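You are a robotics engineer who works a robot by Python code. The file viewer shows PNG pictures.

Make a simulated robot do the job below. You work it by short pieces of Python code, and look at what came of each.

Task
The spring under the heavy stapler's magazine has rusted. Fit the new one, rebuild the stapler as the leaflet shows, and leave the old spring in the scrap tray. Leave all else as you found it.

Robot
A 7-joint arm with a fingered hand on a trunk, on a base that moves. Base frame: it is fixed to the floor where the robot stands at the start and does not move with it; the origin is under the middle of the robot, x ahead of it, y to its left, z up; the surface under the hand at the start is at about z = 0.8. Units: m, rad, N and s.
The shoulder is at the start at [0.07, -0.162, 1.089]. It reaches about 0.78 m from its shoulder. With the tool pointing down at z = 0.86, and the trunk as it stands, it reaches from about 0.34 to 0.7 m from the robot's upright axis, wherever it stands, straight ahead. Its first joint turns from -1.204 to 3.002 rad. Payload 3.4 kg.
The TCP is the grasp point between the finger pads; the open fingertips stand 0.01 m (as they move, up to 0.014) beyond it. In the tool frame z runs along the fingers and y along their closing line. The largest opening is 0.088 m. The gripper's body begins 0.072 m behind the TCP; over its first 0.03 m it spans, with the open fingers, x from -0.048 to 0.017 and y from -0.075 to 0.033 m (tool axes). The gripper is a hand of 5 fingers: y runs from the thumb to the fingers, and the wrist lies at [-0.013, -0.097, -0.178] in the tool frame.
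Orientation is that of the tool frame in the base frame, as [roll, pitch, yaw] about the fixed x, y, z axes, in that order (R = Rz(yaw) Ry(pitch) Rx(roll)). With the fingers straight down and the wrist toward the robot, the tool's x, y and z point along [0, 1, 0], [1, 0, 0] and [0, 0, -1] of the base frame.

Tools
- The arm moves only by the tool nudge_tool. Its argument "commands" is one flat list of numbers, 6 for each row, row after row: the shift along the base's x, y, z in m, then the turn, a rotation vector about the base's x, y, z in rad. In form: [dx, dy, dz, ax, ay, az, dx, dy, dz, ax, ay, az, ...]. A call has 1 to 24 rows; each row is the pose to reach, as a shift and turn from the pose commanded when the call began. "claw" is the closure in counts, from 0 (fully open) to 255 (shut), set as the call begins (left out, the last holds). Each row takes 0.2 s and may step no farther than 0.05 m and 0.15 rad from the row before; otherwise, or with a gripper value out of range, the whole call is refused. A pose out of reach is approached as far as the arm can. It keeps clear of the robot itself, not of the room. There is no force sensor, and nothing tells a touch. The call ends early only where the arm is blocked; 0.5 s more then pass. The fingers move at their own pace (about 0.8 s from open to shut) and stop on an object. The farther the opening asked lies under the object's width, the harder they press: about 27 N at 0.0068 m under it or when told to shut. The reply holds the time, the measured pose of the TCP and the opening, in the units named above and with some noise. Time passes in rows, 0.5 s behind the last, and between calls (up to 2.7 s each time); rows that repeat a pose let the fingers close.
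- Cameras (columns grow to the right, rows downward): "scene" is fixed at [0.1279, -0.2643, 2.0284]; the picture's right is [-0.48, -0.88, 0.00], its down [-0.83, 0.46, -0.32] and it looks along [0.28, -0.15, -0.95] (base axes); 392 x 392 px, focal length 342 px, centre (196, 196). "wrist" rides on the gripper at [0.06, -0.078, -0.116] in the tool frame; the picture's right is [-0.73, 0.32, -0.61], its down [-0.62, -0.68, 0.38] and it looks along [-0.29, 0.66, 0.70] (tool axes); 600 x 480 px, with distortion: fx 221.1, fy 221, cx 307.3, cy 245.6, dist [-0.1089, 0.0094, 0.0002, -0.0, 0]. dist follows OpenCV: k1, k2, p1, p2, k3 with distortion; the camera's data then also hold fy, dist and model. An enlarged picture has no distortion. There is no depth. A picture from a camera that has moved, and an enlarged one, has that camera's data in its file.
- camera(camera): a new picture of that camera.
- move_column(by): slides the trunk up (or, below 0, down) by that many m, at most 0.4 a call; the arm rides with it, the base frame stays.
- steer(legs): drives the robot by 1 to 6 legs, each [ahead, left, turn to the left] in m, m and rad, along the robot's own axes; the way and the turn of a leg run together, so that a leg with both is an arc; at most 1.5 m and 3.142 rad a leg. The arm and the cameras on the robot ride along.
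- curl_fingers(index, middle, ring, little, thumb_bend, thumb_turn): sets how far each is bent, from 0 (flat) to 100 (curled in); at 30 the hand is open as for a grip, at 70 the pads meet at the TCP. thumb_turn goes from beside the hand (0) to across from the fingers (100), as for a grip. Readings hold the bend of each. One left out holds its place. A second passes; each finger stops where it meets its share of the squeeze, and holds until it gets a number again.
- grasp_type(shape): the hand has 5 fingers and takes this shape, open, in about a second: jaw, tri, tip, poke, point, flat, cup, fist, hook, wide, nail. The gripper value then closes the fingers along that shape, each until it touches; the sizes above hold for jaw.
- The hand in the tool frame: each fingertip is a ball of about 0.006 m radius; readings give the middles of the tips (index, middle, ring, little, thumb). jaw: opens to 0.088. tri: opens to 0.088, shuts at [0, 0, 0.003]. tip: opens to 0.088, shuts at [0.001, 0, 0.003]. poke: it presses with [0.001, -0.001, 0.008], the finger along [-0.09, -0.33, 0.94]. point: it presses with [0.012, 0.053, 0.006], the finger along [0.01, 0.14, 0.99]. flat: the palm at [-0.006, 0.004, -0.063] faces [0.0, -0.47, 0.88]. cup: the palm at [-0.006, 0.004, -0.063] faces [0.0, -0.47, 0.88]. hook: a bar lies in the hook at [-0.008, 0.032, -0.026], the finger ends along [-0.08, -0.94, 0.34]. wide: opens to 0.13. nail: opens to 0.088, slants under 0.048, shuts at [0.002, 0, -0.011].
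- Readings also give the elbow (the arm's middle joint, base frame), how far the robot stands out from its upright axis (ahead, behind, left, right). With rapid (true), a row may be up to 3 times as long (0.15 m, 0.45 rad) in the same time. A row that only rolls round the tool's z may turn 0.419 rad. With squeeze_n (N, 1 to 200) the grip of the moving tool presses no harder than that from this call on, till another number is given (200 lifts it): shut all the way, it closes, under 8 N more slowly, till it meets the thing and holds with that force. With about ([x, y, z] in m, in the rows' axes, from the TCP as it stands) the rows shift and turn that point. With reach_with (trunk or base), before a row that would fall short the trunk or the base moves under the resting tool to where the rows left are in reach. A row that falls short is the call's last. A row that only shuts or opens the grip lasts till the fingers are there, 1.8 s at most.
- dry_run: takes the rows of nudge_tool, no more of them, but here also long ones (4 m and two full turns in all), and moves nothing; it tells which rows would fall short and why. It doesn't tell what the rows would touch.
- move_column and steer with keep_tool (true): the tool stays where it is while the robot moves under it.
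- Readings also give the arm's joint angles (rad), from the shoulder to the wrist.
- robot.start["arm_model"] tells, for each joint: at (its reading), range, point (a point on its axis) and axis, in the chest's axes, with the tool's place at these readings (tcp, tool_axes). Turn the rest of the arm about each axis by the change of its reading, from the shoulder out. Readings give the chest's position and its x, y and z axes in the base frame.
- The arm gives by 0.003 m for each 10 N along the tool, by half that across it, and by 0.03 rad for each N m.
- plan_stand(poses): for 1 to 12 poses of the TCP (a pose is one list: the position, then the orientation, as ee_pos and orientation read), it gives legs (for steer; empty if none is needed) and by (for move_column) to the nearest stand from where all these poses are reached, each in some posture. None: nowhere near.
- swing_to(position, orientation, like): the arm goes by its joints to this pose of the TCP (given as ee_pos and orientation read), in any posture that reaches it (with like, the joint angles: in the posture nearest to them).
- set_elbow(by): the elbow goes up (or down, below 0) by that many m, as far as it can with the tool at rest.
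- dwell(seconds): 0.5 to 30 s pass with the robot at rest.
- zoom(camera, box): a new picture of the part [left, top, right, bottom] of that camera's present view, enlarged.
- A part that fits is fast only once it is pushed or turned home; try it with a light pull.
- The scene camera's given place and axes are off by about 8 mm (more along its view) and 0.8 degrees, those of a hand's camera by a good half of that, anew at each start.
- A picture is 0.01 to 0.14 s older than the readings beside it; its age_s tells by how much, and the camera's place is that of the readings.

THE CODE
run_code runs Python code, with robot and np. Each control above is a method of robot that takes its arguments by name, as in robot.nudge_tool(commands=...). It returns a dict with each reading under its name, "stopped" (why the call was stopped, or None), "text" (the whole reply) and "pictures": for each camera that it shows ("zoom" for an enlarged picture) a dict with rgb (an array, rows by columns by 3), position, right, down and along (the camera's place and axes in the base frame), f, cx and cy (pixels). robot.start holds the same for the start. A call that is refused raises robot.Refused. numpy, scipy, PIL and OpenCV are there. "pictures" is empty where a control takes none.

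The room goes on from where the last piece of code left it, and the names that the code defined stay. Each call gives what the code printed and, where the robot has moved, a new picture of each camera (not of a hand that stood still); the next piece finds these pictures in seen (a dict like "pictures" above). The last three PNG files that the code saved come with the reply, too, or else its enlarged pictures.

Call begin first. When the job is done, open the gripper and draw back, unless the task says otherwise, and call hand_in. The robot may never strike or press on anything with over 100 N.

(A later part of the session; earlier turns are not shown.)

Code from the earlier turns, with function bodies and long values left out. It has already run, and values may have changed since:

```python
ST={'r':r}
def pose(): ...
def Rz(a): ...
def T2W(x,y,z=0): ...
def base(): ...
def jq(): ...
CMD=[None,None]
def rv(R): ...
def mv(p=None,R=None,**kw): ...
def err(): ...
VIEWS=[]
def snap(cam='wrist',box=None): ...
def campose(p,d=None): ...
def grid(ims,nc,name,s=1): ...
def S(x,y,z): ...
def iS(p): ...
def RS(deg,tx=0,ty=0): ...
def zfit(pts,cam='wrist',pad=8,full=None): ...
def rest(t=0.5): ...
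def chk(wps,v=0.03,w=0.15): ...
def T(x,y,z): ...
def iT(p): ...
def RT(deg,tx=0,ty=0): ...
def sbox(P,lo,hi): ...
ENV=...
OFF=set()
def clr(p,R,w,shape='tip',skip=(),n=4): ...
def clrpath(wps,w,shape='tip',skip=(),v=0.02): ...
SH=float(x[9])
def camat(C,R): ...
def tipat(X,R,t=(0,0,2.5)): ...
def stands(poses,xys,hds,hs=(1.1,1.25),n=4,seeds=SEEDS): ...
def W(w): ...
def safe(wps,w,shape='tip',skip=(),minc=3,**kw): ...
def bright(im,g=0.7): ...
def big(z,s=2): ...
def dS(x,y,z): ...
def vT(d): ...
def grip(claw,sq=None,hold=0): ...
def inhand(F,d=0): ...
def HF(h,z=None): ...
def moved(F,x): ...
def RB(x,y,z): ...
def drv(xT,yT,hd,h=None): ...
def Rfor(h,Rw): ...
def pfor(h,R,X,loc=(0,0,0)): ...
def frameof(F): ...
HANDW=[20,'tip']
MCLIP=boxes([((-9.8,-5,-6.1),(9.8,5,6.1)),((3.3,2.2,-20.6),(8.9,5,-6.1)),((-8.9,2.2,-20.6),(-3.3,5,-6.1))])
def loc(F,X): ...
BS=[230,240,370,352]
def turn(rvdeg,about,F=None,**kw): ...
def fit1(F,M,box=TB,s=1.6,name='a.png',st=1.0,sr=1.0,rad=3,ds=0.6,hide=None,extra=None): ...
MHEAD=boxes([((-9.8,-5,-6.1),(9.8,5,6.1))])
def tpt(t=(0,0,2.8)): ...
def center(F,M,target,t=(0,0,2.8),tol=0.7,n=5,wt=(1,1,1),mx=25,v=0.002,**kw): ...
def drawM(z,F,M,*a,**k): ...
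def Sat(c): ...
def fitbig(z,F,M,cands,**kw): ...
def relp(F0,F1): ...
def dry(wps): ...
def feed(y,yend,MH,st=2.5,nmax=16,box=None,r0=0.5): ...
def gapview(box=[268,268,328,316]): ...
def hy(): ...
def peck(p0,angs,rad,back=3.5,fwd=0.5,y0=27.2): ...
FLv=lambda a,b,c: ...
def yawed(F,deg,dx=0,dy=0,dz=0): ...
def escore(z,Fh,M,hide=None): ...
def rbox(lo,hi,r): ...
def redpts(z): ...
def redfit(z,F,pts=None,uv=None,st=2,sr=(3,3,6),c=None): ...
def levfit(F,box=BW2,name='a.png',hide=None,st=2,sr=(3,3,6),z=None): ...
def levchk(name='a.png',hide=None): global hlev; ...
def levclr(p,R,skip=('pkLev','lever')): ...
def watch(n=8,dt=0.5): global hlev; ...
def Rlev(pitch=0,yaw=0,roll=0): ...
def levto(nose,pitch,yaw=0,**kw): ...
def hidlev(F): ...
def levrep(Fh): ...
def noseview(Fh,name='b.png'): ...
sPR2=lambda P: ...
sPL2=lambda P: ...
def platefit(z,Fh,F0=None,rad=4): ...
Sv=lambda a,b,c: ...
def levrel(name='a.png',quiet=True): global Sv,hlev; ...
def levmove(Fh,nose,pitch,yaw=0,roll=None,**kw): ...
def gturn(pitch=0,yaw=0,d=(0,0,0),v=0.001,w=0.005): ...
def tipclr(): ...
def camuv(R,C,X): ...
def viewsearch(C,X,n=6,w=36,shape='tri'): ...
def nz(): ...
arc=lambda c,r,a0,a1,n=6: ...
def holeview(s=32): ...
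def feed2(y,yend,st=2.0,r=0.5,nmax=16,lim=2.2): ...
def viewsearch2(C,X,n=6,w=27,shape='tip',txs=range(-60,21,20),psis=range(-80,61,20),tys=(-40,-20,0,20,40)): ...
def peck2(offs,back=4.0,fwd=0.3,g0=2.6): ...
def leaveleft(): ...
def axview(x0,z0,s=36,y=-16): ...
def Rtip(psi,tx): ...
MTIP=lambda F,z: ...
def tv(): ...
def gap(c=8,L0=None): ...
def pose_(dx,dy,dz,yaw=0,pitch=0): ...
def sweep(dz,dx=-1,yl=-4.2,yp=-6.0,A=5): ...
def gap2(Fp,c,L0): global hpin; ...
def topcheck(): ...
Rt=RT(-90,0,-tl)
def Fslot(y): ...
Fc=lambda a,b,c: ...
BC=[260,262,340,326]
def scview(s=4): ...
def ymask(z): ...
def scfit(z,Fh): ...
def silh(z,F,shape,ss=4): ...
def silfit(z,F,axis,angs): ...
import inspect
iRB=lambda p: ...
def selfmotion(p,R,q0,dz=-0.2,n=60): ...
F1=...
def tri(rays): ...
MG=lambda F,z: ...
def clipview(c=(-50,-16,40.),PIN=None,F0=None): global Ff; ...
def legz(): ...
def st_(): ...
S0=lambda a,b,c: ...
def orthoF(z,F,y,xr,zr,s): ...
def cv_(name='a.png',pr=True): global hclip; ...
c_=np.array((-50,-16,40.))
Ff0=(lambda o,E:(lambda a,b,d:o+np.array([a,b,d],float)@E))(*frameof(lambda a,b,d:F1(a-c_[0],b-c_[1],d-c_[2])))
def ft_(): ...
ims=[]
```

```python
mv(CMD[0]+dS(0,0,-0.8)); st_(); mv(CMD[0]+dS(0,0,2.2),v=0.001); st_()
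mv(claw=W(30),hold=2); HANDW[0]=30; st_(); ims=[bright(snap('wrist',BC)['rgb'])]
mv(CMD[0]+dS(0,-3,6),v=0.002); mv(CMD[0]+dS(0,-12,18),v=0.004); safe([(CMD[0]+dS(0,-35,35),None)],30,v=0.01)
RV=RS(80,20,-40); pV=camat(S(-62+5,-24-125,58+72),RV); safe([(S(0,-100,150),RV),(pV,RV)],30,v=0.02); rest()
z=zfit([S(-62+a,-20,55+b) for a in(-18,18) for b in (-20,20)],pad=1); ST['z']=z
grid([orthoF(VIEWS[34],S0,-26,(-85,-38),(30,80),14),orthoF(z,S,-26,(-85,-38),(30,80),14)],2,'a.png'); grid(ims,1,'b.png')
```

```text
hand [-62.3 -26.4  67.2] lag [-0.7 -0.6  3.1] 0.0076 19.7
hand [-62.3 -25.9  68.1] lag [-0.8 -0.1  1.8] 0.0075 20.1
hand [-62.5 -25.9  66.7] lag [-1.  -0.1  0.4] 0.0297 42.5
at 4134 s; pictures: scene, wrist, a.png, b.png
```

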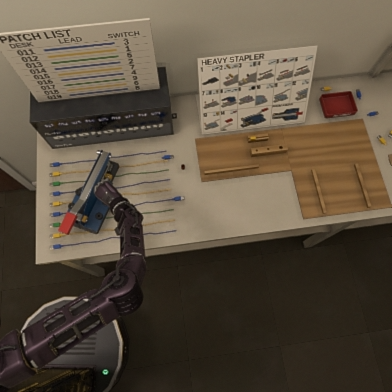

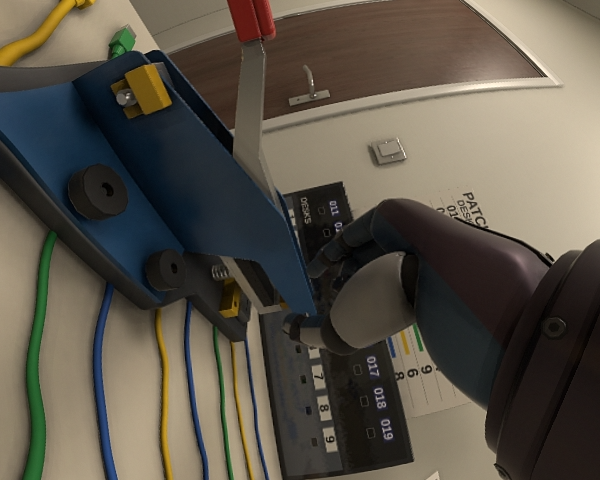

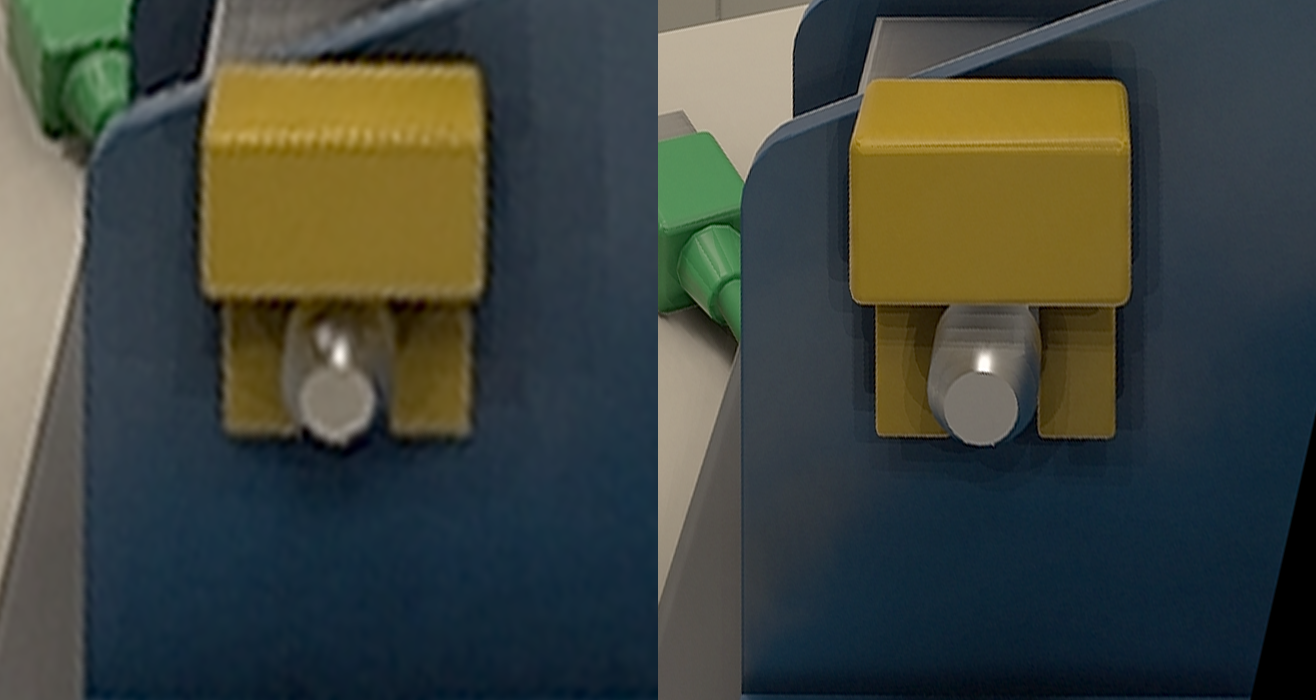

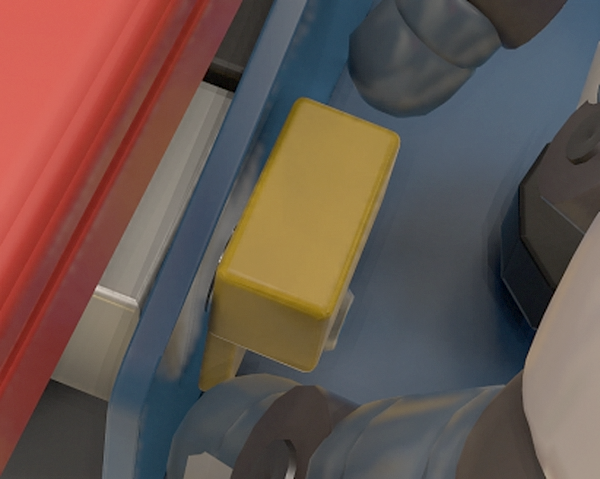

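```python
print(OFF,list(ENV.keys())); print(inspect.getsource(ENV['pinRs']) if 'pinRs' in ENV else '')
print(np.degrees(rv(Rt@RT(-90,0,0).T)))
w=[(S(0,-110,170),RV),(RB(0.44,-0.33,1.05),RT(50,0,0)),(RB(0.40,-0.38,1.05),RT(-20,0,0))]; print(chk(w),clrpath(w,30),dry(w)[:60])
safe(w,30,v=0.03); print(jq(),ST['r']['elbow'])
```

```text
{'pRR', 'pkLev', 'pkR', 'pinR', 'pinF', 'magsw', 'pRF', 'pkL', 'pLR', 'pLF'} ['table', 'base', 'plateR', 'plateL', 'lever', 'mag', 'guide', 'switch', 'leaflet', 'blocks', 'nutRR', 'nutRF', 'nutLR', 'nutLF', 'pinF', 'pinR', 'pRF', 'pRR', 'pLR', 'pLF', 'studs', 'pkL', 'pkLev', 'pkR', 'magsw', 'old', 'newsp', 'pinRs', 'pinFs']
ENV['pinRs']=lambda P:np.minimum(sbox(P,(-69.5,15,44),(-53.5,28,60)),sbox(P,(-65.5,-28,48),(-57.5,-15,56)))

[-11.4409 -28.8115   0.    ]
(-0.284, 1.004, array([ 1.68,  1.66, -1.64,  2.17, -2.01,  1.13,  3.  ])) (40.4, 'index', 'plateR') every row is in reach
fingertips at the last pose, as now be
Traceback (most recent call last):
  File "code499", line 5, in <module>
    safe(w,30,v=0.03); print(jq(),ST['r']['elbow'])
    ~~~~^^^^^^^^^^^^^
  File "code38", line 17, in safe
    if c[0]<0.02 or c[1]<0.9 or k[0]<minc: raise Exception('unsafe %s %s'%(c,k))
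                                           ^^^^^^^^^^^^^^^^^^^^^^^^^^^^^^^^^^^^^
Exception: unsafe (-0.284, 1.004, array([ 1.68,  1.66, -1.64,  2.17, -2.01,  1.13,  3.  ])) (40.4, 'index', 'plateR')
at 4134 s; pictures: scene, wrist
```

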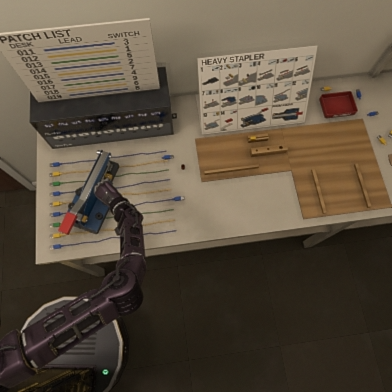

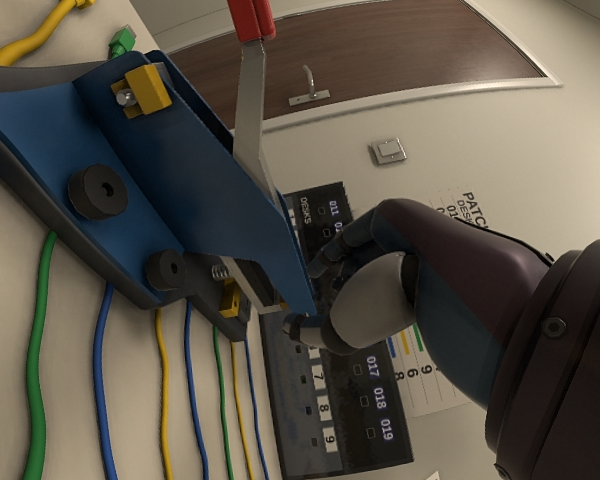

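```python
ENV['clipR']=lambda P:sbox(P,(-73,-28,42),(-51,-16,71))
for w in ([(S(0,-100,160),RV),(S(-30,-110,170),RS(0,25)),(RB(0.42,-0.36,1.03),RT(-25,0,0))],
          [(S(0,-100,160),RV),(S(0,-130,170),RS(0,10)),(RB(0.45,-0.38,1.0),RT(-30,0,0))]):
    print(chk(w),clrpath(w,30),dry(w)[:40])
```

```text
(0.29, 1.005, array([ 0.8 ,  1.59, -0.89,  2.2 ,  0.97, -1.12,  1.06])) (37.7, 'index', 'plateR') every row is in reach
fingertips at the 
(0.294, 1.005, array([ 0.87,  1.48, -1.01,  2.05,  0.89, -1.12,  1.09])) (37.7, 'index', 'plateR') every row is in reach
fingertips at the
at 4134 s; pictures: scene, wrist
```

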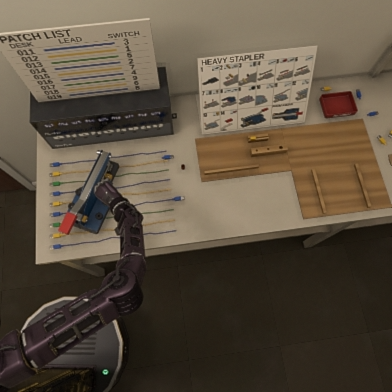

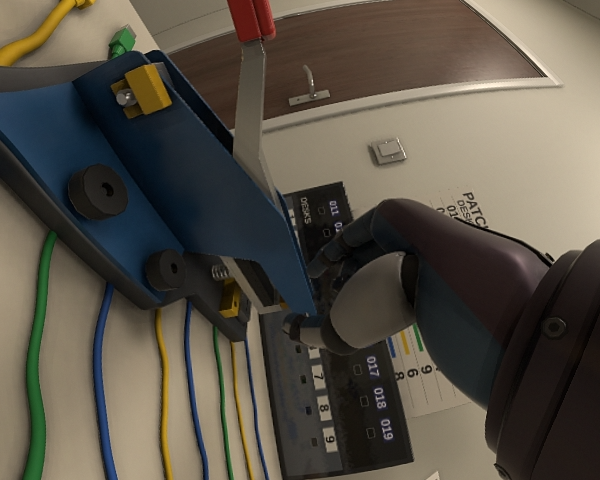

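```python
safe(w,30,v=0.03); print(jq(),ST['r']['elbow'])
Rt=RT(-90,0,-10); Fc=lambda a,b,c:T(822.6+b,-525-a,35.5+c); pk=tipat(Fc(0,-1,0.3),Rt)
o=stands([(pk+T2W(-0.01,0,0.07),Rt),(pk,Rt)],[(0.175,y) for y in (-0.12,-0.07,-0.02,-0.17)],[15,28,40,50],hs=(1.2,1.26),n=8,seeds=[jq()])
```

```text
[ 0.548  1.456 -0.651  2.054  0.885 -1.168  1.058] [0.1258, -0.1283, 1.1942]
    (0.44, 0.175, -0.17, 50, 1.2, [0.41, 1.83, -1.36, 1.3, 1.35, -0.93, 2.32])
    (0.34, 0.175, -0.12, 40, 1.2, [0.36, 1.67, -1.03, 1.16, 1.2, -1.07, 2.15])
    (0.31, 0.175, -0.12, 50, 1.2, [0.43, 1.81, -1.5, 1.13, 1.5, -0.8, 2.15])
    (0.3, 0.175, -0.17, 50, 1.26, [0.34, 1.67, -1.39, 1.17, 1.33, -0.84, 2.38])
    (0.27, 0.175, -0.17, 40, 1.26, [0.35, 1.51, -0.99, 1.18, 1.03, -1.14, 2.3])
    (0.2, 0.175, -0.17, 40, 1.2, [0.32, 1.65, -0.9, 1.31, 1.11, -1.21, 2.27])
    (0.16, 0.175, -0.07, 40, 1.2, [0.39, 1.64, -1.13, 0.95, 1.31, -0.95, 1.96])
    (0.15, 0.175, -0.07, 28, 1.2, [0.68, 1.35, -0.86, 0.95, 0.84, -1.26, 1.85])
at 4139 s; pictures: scene, wrist
```

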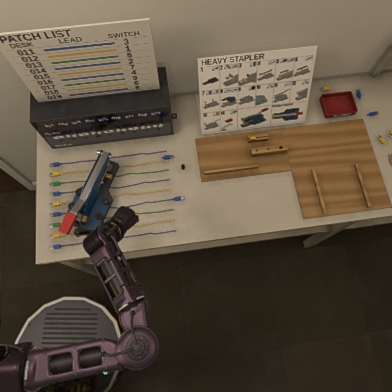

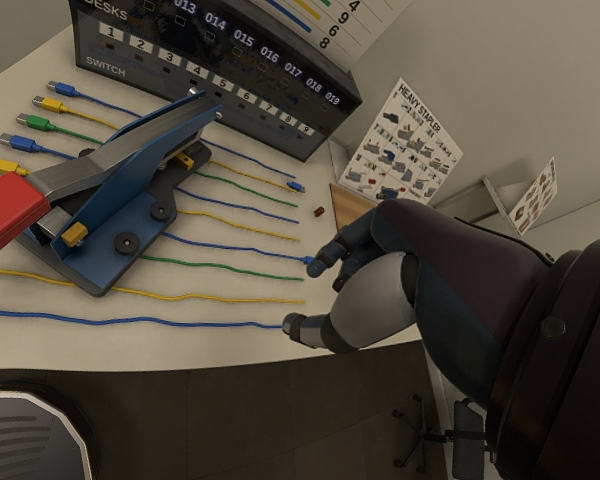

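```python
mv(claw=W(28)); HANDW[0]=28
drv(0.175,-0.16,50,1.26); print(jq(),iT(pose()[0]),base())
w=[(T(750,-350,200),RT(-40,0,0)),(T(770,-480,160),RT(-70,0,-5)),(pk+T2W(-0.005,0,0.06),Rt),(pk+[0,0,0.022],Rt)]; print(chk(w+[(pk,Rt)]),clrpath(w,28),dry(w)[:40]); safe(w,28,v=0.025); rest(); print(jq())
z=snap('wrist',BS); ST['z']=z
Fh=fitbig(z,Fc,MHEAD,[(a,b,0,0,0,0) for a in (-4,0,4) for b in (-4,0,4)],st=(2,2,1),sr=2,rad=3,ds=0.6); print(relp(Fc,Fh),loc(Fh,tpt())); zb=big(z,2); drawM(zb,Fh,MHEAD); grid([zb['rgb']],1,'a.png')
```

```text
base [ 0.0976 -0.212   0.493 ] T [ 0.169 -0.161]
[ 0.6    1.461 -0.688  2.056  0.901 -1.178  1.052] [754.2752 -60.4961 232.7   ] [ 0.0976 -0.212   0.493 ]
(0.27, 0.968, array([ 0.34,  1.45, -1.45,  0.86,  1.4 , -0.76,  2.28])) (9.3, 'index', 'blocks') every row is in reach
fingertips at the 
[ 0.489  1.532 -1.585  0.974  1.37  -0.782  2.325]
(array([-5.4, -0.4, -0.6]), array([-3.2,  1. , -3.3])) [ 4.1141 -2.9003 21.16  ]
at 4153 s; pictures: scene, wrist, a.png
```

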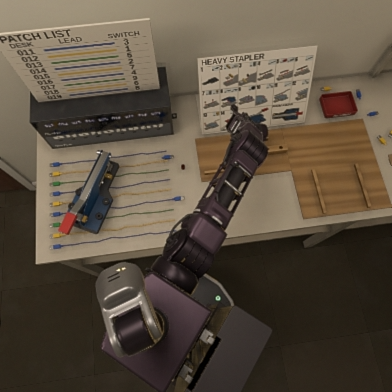

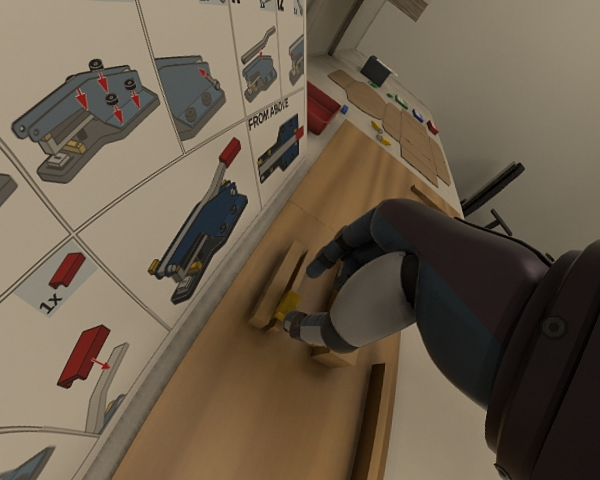

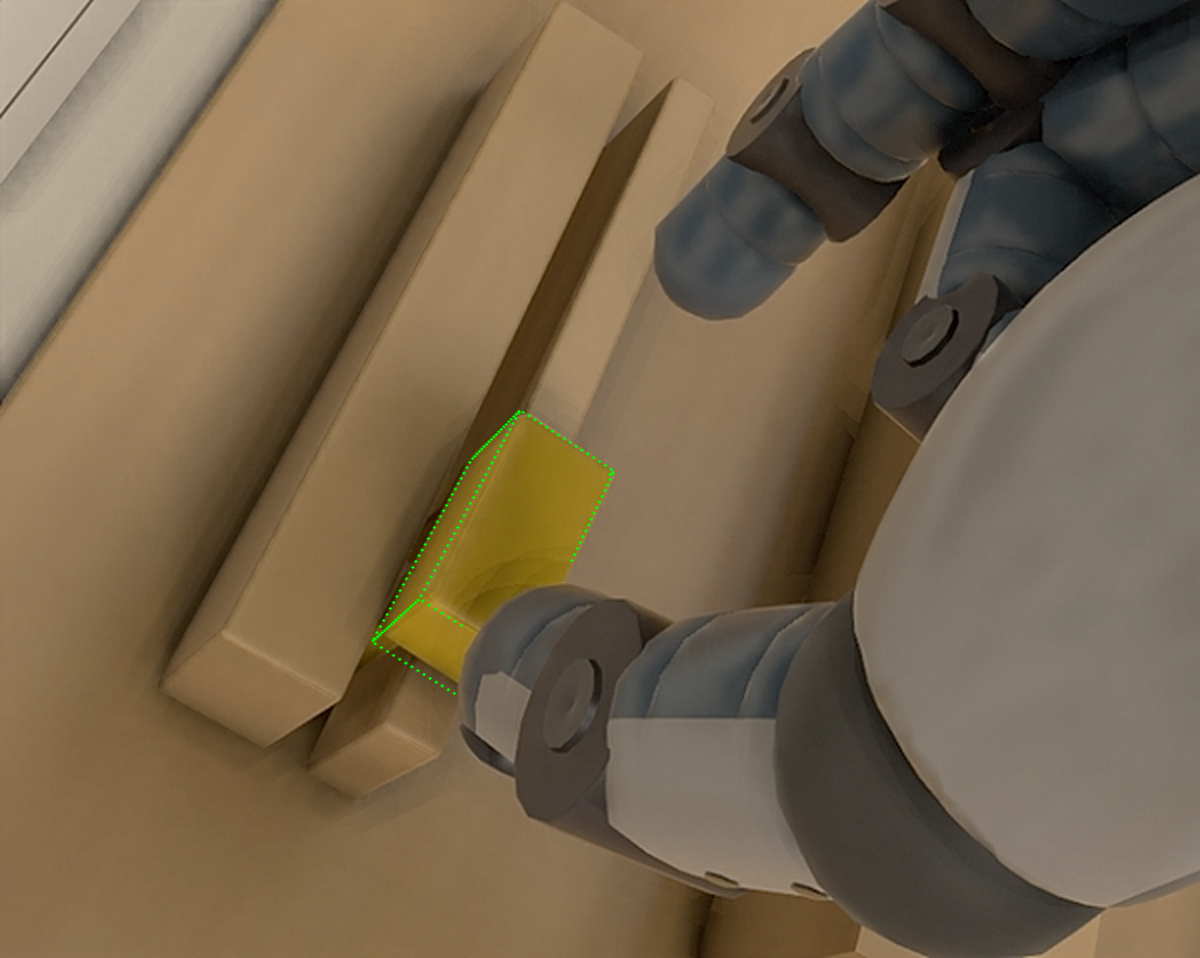

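```python
Fh=center(Fh,MHEAD,(0,-1,9),n=2,box=BS,sr=1.5,st=1.5,name=None); print(relp(Fc,Fh))
Fh=fit1(Fh,MHEAD,box=BC,s=2,st=1.5,sr=2,name='a.png',ds=0.4); print(ST['fit'],relp(Fc,Fh),loc(Fh,tpt()))
```

```text
c 0 [ 4.3 -3.1 20.8] [-0.3  0.1  0.4 -0.4  0.3 -0.5]
  c 1 [-1.2 -0.8  9.7] [-1.5  1.8  1.6 -0.   1.5 -0.9]
(array([-6.7,  1.6,  1. ]), array([-3.2,  2.5, -4.2]))
[-0.7  0.2  0.9  0.3  0.6  0.2] (array([-7.4,  1.9,  1.9]), array([-2.9,  3.1, -4. ])) [-0.6004 -0.943   8.8433]
at 4155 s; pictures: scene, wrist, a.png
```

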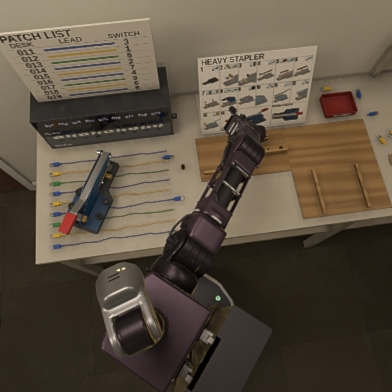

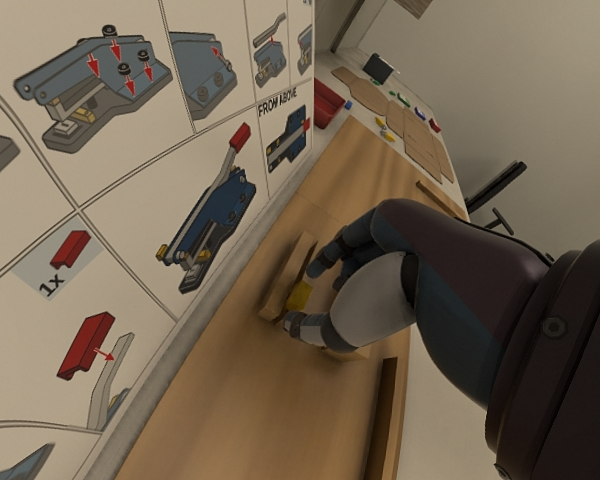

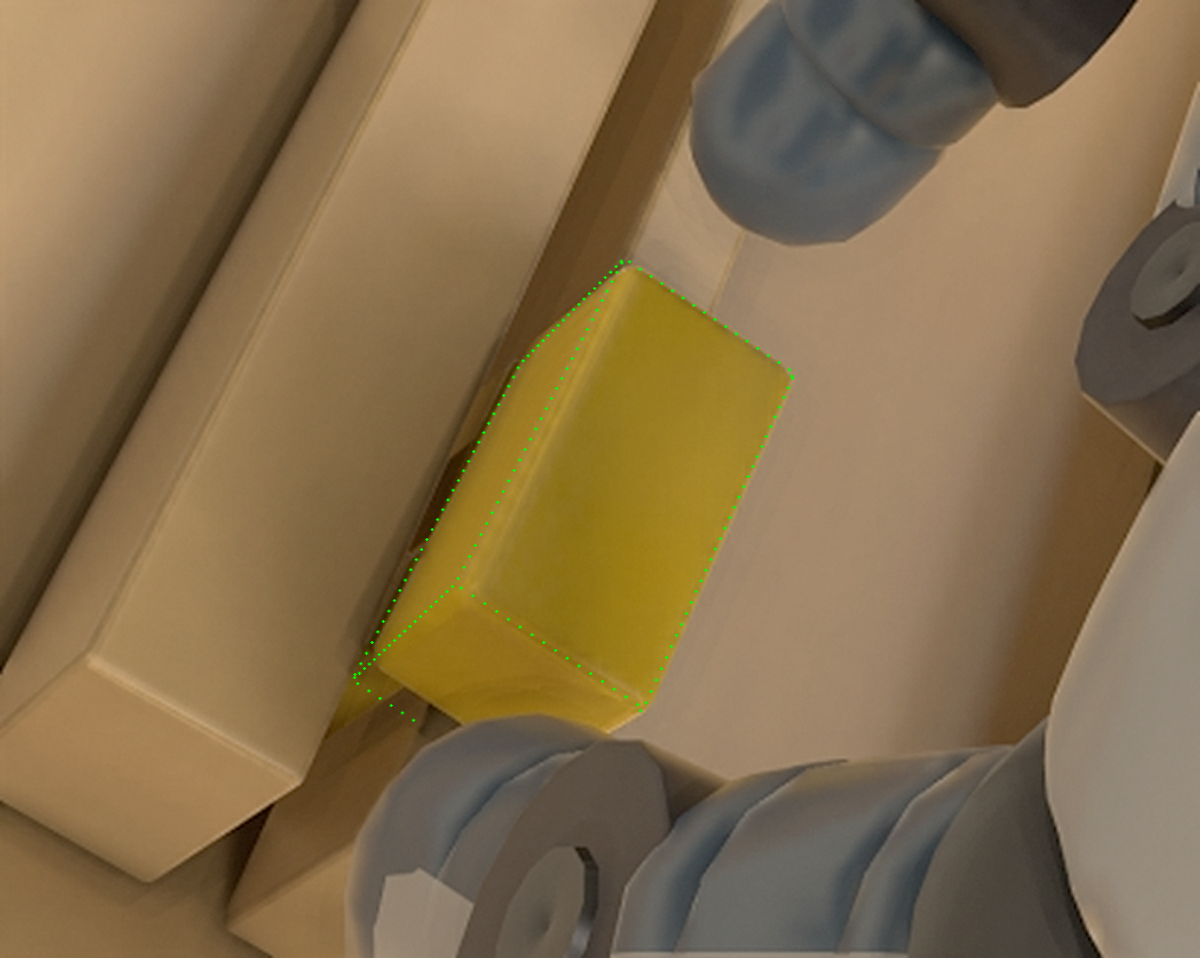

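```python
turn((-1.5,0,-3.5),Fh(0,0,0),Fc)
Fg=moved(Fc,[-7.6,1.9,1.0,-2,0.5,-3.8])
Fh=center(Fg,MHEAD,(0,-2.4,0.8),box=BS,tol=0.7,st=0.8,sr=0.7,name=None,v=0.0012); ims=[ST['zb']['rgb']]; print(relp(Fc,Fh))
grip(255,sq=12); HANDW[0]=18; st_(); Fh=fit1(Fh,MHEAD,box=BS,name=None,st=0.7); print(loc(Fh,tpt())); hclip=inhand(Fh); ims.append(ST['zb']['rgb'])
grid(ims,2,'a.png')
```

```text
c 0 [-0.3 -1.4  9.4] [ 0.5  0.2 -0.  -1.5  0.6 -0.4]
  c 1 [ 1.  -2.2  0.3] [ 1.3 -0.5 -0.2 -1.3  0.6 -0.4]
  c 2 [-1.3 -2.3  1.1] [ 1.  -0.4 -0.8 -1.1  0.8 -0.3]
  c 3 [ 0.5 -2.3  0.1] [ 1.   0.3 -0.9 -1.5  0.8 -0.5]
  c 4 [-1.3 -1.8  2.1] [ 0.6 -0.2 -1.  -1.2  0.8 -0.6]
(array([-7. ,  1.7,  0. ]), array([-3.2,  1.3, -4.4]))
grip 0.0159 [63.0, 96.0, 98.0, 98.0, 63.0, 100.0] [[0.0002, 0.0118, 0.0038], [-0.0075, -0.003, -0.0442], [-0.0004, -0.014, 0.0021]]
hand [ 452.4 -477.8   40.5] lag [-1.   2.4 -0.2] 0.0159 25.8
[ 1.0077 -1.0997  2.6914]
at 4160 s; pictures: scene, wrist, a.png
```

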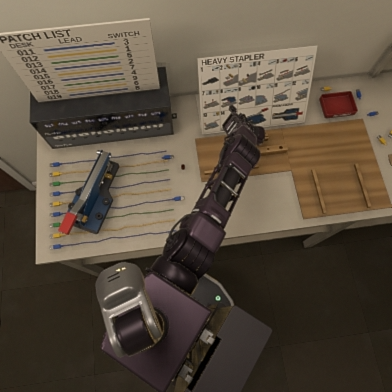

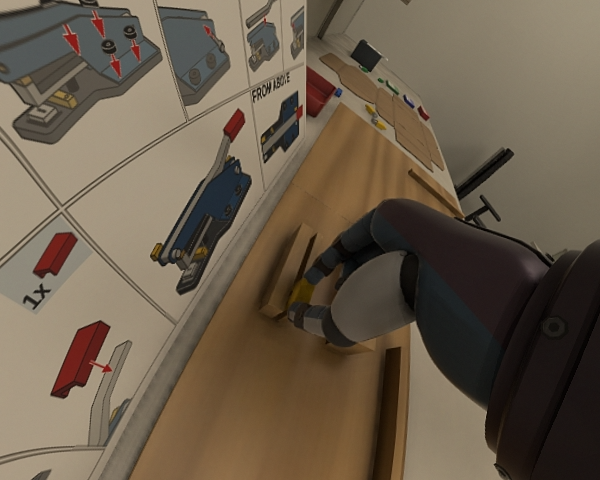

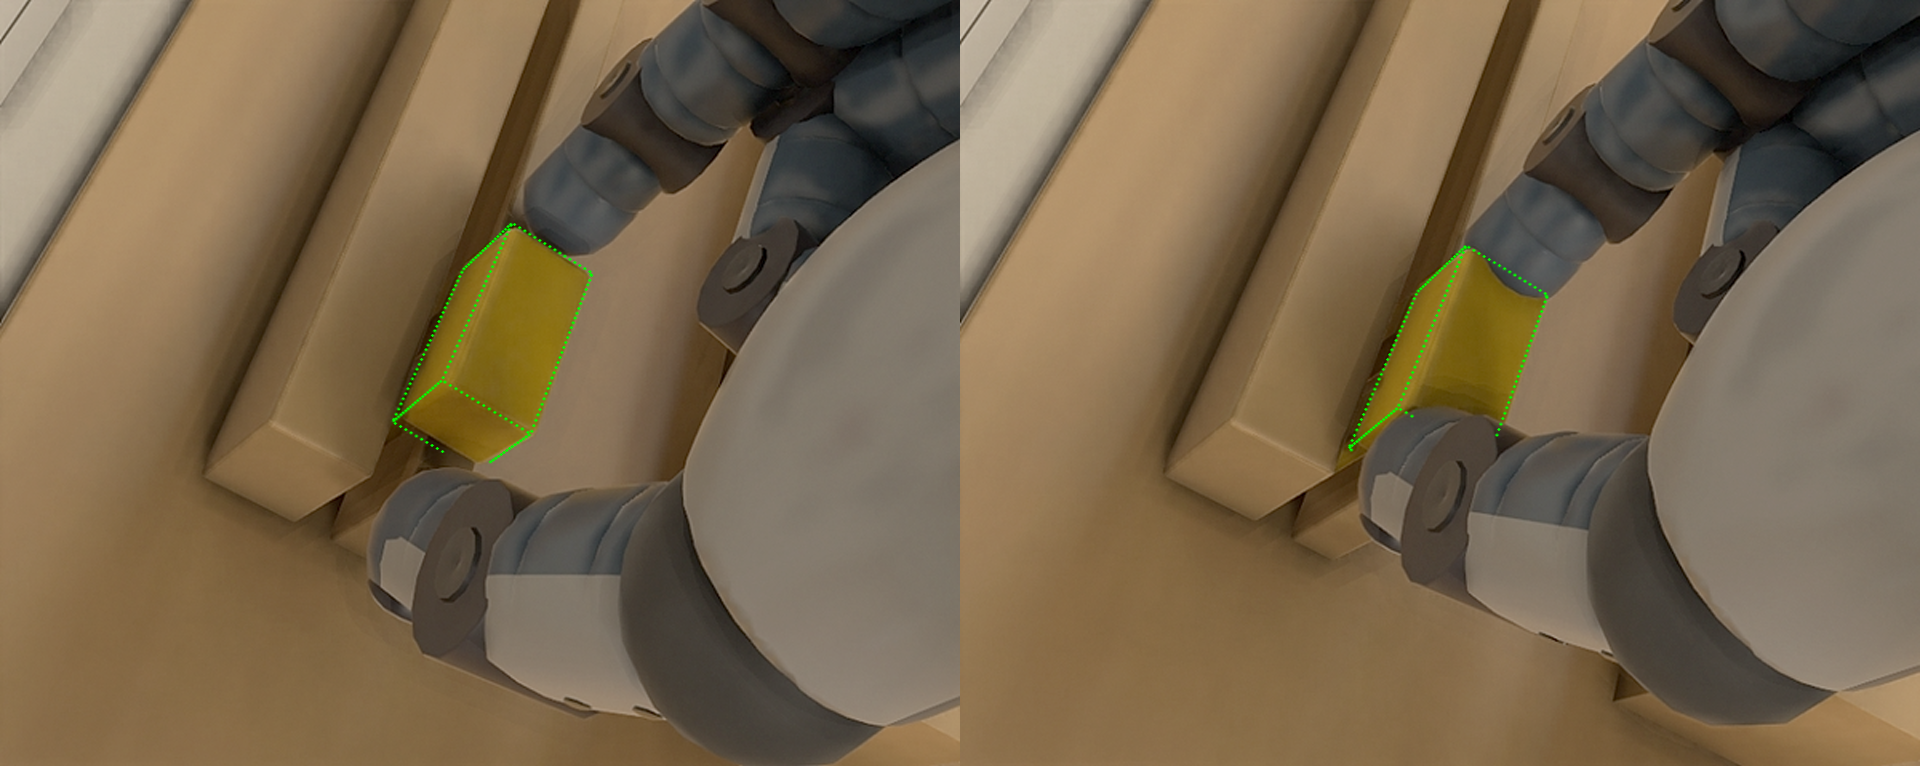

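```python
for k in (5,7,12):
    mv(CMD[0]+[0,0,k/1000],v=0.0015); print(vT(err()[0]),ST['r']['grip_width']); ft_()
mv(CMD[0]+T2W(-0.02,0,0.04),v=0.008); rest()
Fh=fit1(HF(hclip,snap()),MCLIP,box=BC,name='a.png',st=0.7,sr=4,rad=2,s=2,ds=0.4); print(ST['fit'],loc(Fh,tpt()),relp(Fc,Fh)[1]); ft_()
```

```text
[-0.7  1.4 -1.4] 0.0158
    tips [0.0002, 0.0118, 0.0038] [-0.0004, -0.014, 0.0021]
[-0.7  1.5  0.3] 0.0158
    tips [0.0002, 0.0118, 0.0038] [-0.0004, -0.014, 0.0021]
[0.8 0.6 0.1] 0.0158
    tips [0.0002, 0.0118, 0.0038] [-0.0004, -0.014, 0.0021]
[1.1 0.  0.4 2.1 0.  0.9] [-0.1538 -1.017   2.3632] [-1.2  1.5 -2.8]
    tips [0.0002, 0.0118, 0.0038] [-0.0004, -0.014, 0.0021]
at 4167 s; pictures: scene, wrist, a.png
```

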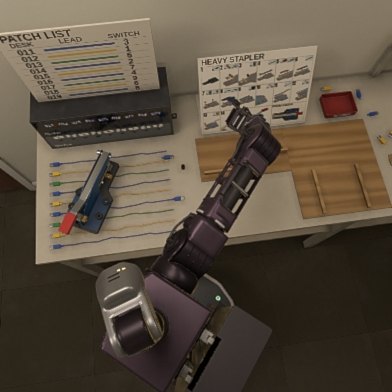

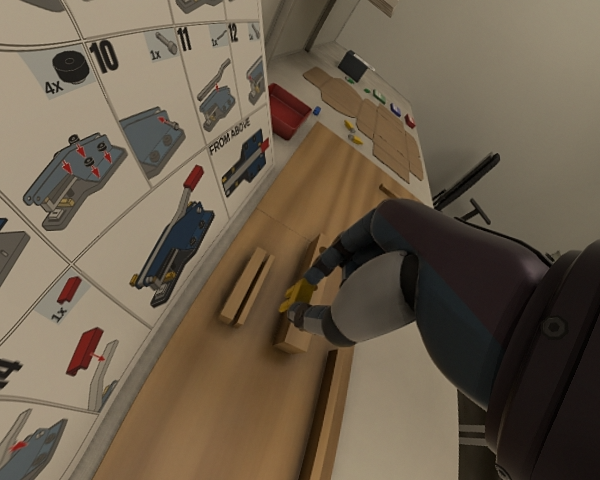

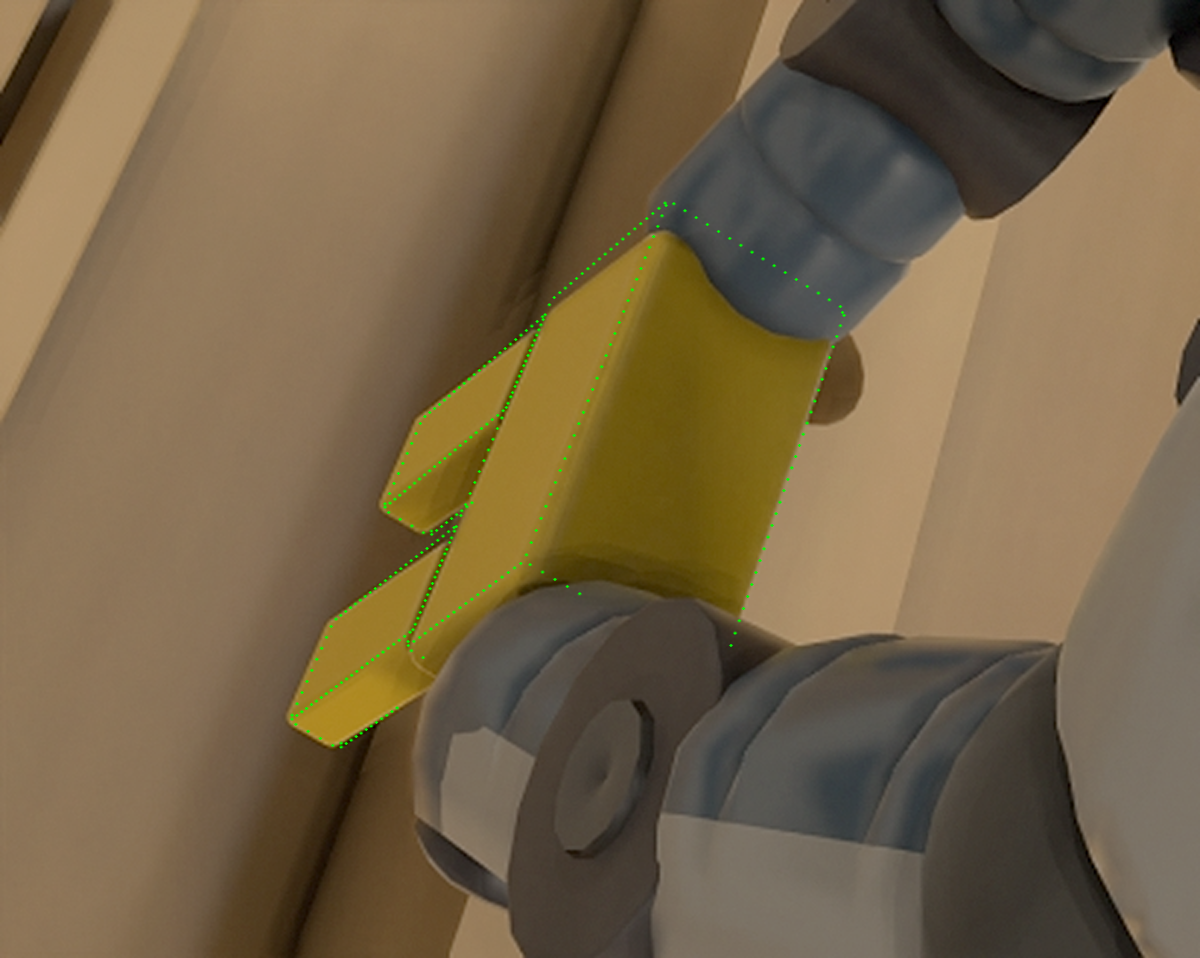

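```python
print(MCLIP.keys(),len(MCLIP['L']))
def shrink(M):
    f=lambda a:np.array([a[0],a[1],-19.5 if a[2]<-20 else (5.8 if a[2]>6 else a[2])]); M2=dict(M); M2['L']=[(f(a),f(b)) for a,b in M['L']]
    M2['sdf']=lambda P:np.minimum(sbox(P,(-9.8,-5,-6.1),(9.8,5,5.8)),np.minimum(sbox(P,(3.3,2.2,-19.5),(8.9,5,-6.1)),sbox(P,(-8.9,2.2,-19.5),(-3.3,5,-6.1)))); return M2
MC2=shrink(MCLIP)
F2=fit1(moved(Fh,[0,0,-1,0,0,0]),MC2,box=BC,name='a.png',st=1,sr=4,rad=1.5,s=2,ds=0.3); print(ST['fit'],loc(F2,tpt()),relp(Fc,F2)[1]); hclip=inhand(F2); LEG=(0,5,-19.5)
Rs=Rfor(hclip,Rz(SH)); print(np.degrees(rv(Rs@RS(0,10).T)).round(1))
w=[(CMD[0]+T2W(-0.03,0.03,0.04),None),(T(750,-350,180),RT(-40,0,0)),(RB(0.46,-0.38,1.0),RT(15,0,0))]; print(chk(w),clrpath(w,18),dry([(a,CMD[1] if b is None else b) for a,b in w])[:40])
o=stands([(pfor(hclip,Rs,S(176,-60,150),LEG),Rs),(pfor(hclip,Rs,S(176,-17,88),LEG),Rs)],[(x,y) for x in (0.165,0.18) for y in (0.15,0.22,0.3)],[-10,0,15],hs=(1.26,),n=6,seeds=[np.array([0.6,1.3,-0.9,1.6,0.7,-0.9,1.2])])
```

```text
dict_keys(['L', 'sdf']) 36
[ 0.6 -0.9 -1.3  2.7  0.4  0. ] [-0.7856  0.0642  4.6173] [ 1.5  1.8 -2.8]
[-3.   1.  -0.9]
(0.082, 1.055, array([ 0.63,  1.35, -0.78,  2.03,  0.73, -1.33,  1.31])) (57.0, 'wrist', 'leaflet') every row is in reach
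fingertips at the 
    (0.45, 0.18, 0.3, 15, 1.26, [0.65, 1.39, -0.9, 1.69, 0.77, -0.97, 1.32])
    (0.44, 0.165, 0.3, 15, 1.26, [0.7, 1.34, -0.91, 1.62, 0.79, -0.97, 1.27])
    (0.33, 0.165, 0.3, 0, 1.26, [1.01, 0.94, -1.1, 1.47, 0.73, -1.08, 1.13])
    (0.33, 0.165, 0.3, -10, 1.26, [1.11, 0.68, -1.17, 1.32, 0.71, -1.08, 1.05])
    (0.32, 0.18, 0.3, 0, 1.26, [0.99, 0.99, -1.1, 1.54, 0.72, -1.09, 1.17])
    (0.31, 0.18, 0.3, -10, 1.26, [1.1, 0.73, -1.19, 1.41, 0.71, -1.1, 1.1])
at 4167 s; pictures: scene, wrist, a.png
```

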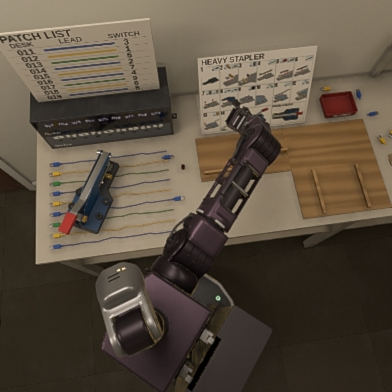

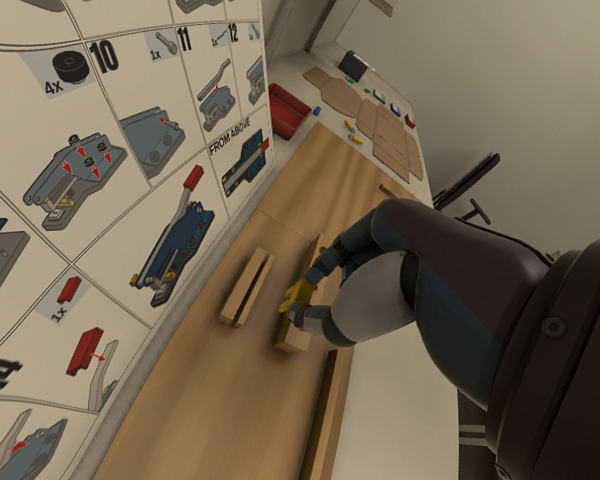

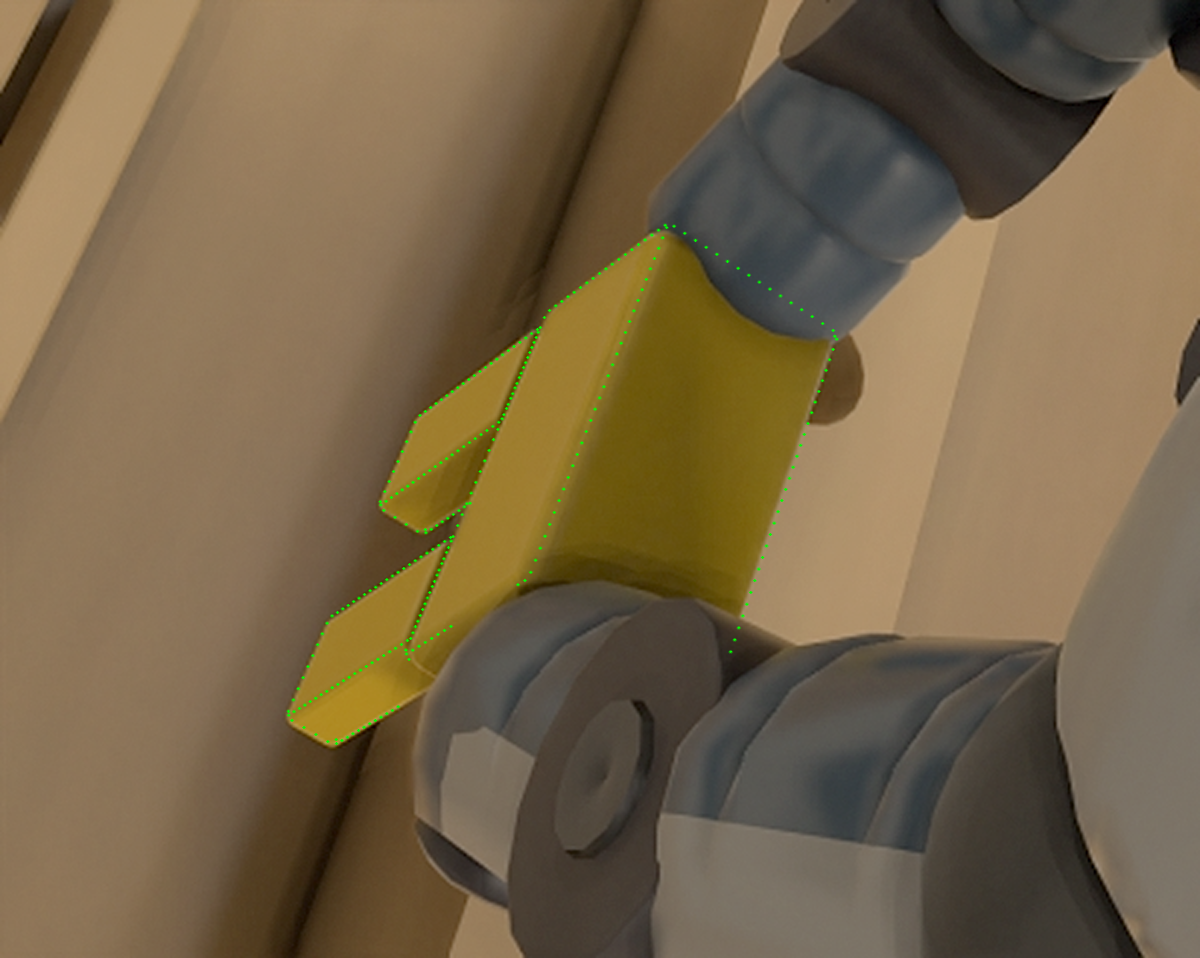

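```python
w=[(CMD[0]+T2W(-0.03,0.03,0.04),None),(T(750,-350,180),RT(-40,0,0)),(RB(0.46,-0.38,1.02),RT(0,0,0))]; print(chk(w))
safe(w,18,v=0.025); print(jq(),ST['r']['grip_width'])
drv(0.165,0.29,15,1.26); print(jq(),iS(pose()[0]),ST['r']['grip_width'])
w=[(pfor(hclip,Rs,S(150,-70,190),LEG),Rs),(pfor(hclip,Rs,S(176,-45,125),LEG),Rs)]; print(chk(w+[(pfor(hclip,Rs,S(176,-17,88),LEG),Rs)]),clrpath(w,18),clr(pfor(hclip,Rs,S(176,-17,88),LEG),Rs,18),dry(w)[:30])
```

```text
(-0.049, 1.055, array([ 1.13,  1.33, -1.27,  2.04,  0.78, -1.41,  1.61]))
Traceback (most recent call last):
  File "code507", line 3, in <module>
    safe(w,18,v=0.025); print(jq(),ST['r']['grip_width'])
    ~~~~^^^^^^^^^^^^^^
  File "code38", line 17, in safe
    if c[0]<0.02 or c[1]<0.9 or k[0]<minc: raise Exception('unsafe %s %s'%(c,k))
                                           ^^^^^^^^^^^^^^^^^^^^^^^^^^^^^^^^^^^^^
Exception: unsafe (-0.049, 1.055, array([ 1.13,  1.33, -1.27,  2.04,  0.78, -1.41,  1.61])) (57.0, 'wrist', 'leaflet')
at 4167 s; pictures: none, as the robot has not moved
```

```python
w=[(CMD[0]+T2W(-0.03,0.03,0.04),None),(T(750,-350,180),RT(-40,0,-10)),(RB(0.47,-0.38,1.0),RT(10,5,-15))]; print(chk(w))
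safe(w,18,v=0.025); print(jq(),ST['r']['grip_width'])
drv(0.165,0.29,15,1.26); print(jq(),iS(pose()[0]),ST['r']['grip_width'])
w=[(pfor(hclip,Rs,S(150,-70,175),LEG),Rs),(pfor(hclip,Rs,S(176,-45,125),LEG),Rs)]; print(chk(w+[(pfor(hclip,Rs,S(176,-17,88),LEG),Rs)]),clrpath(w,18),clr(pfor(hclip,Rs,S(176,-17,88),LEG),Rs,18),dry(w)[:30])
```

```text
(0.04, 1.055, array([ 0.75,  1.36, -1.07,  2.14,  0.33, -1.35,  1.68]))
[ 0.679  1.346 -0.993  2.147  0.319 -1.368  1.656] 0.0158
base [ 0.2651  0.2098 -0.116 ] T [0.169  0.2928]
[ 0.681  1.344 -0.993  2.145  0.319 -1.368  1.656] [ 94.713  -27.6801 199.1   ] 0.0159
(0.183, 1.044, array([ 0.78,  1.17, -1.08,  1.53,  0.63, -0.96,  1.41])) (26.2, 'cam', 'lever') [(3.1, 'thumb', 'plateR'), (4.2, 'index', 'plateR'), (8.1, 'thumb', 'lever'), (8.4, 'index', 'lever')] every row is in reach
fingerti
at 4177 s; pictures: scene, wrist
```

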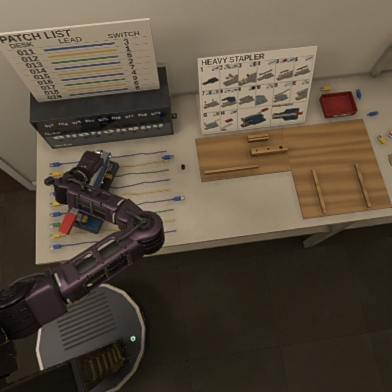

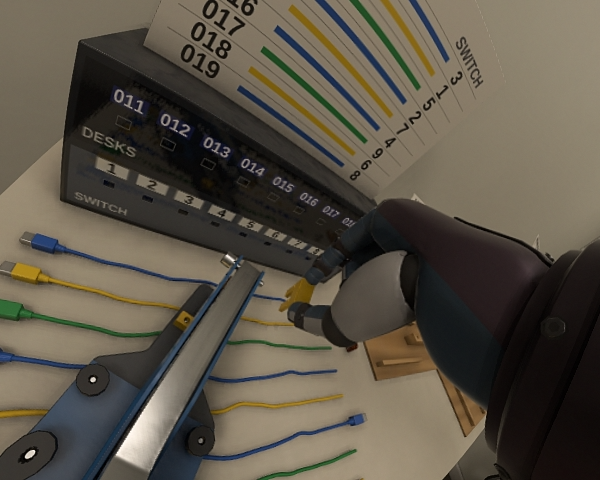

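```python
safe(w,18,v=0.015); rest(); zs=[]
for x,y,zz in [(176,-45,125),(176,-75,110),(215,-60,112),(176,-45,108)]:
    wp=[(pfor(hclip,Rs,S(x,y,zz),LEG),Rs)]; print(clrpath(wp,18)); safe(wp,18,v=0.015); rest(); z=zfit([S(176,-21,96)],pad=22); zs.append(z); print(iS(campose(z)[0]).round(1))
ims=[]
for z in zs:
    zb=big(z,1); ST['z']=z; zb['rgb']=zb['rgb'].copy(); drawM(zb,Sat((176,-20.5,95.3)),MG,(255,255,0)); ims.append(zb['rgb'])
grid(ims,2,'a.png',1.3)
```

```text
(31.8, 'cam', 'plateR')
[ 99.2  -2.6 268.5]
(30.8, 'cam', 'plateR')
[100.4 -31.8 254.3]
(30.8, 'cam', 'plateR')
[137.8 -18.4 254. ]
(30.8, 'cam', 'plateR')
[100.3  -2.4 251.9]
at 4186 s; pictures: scene, wrist, a.png
```

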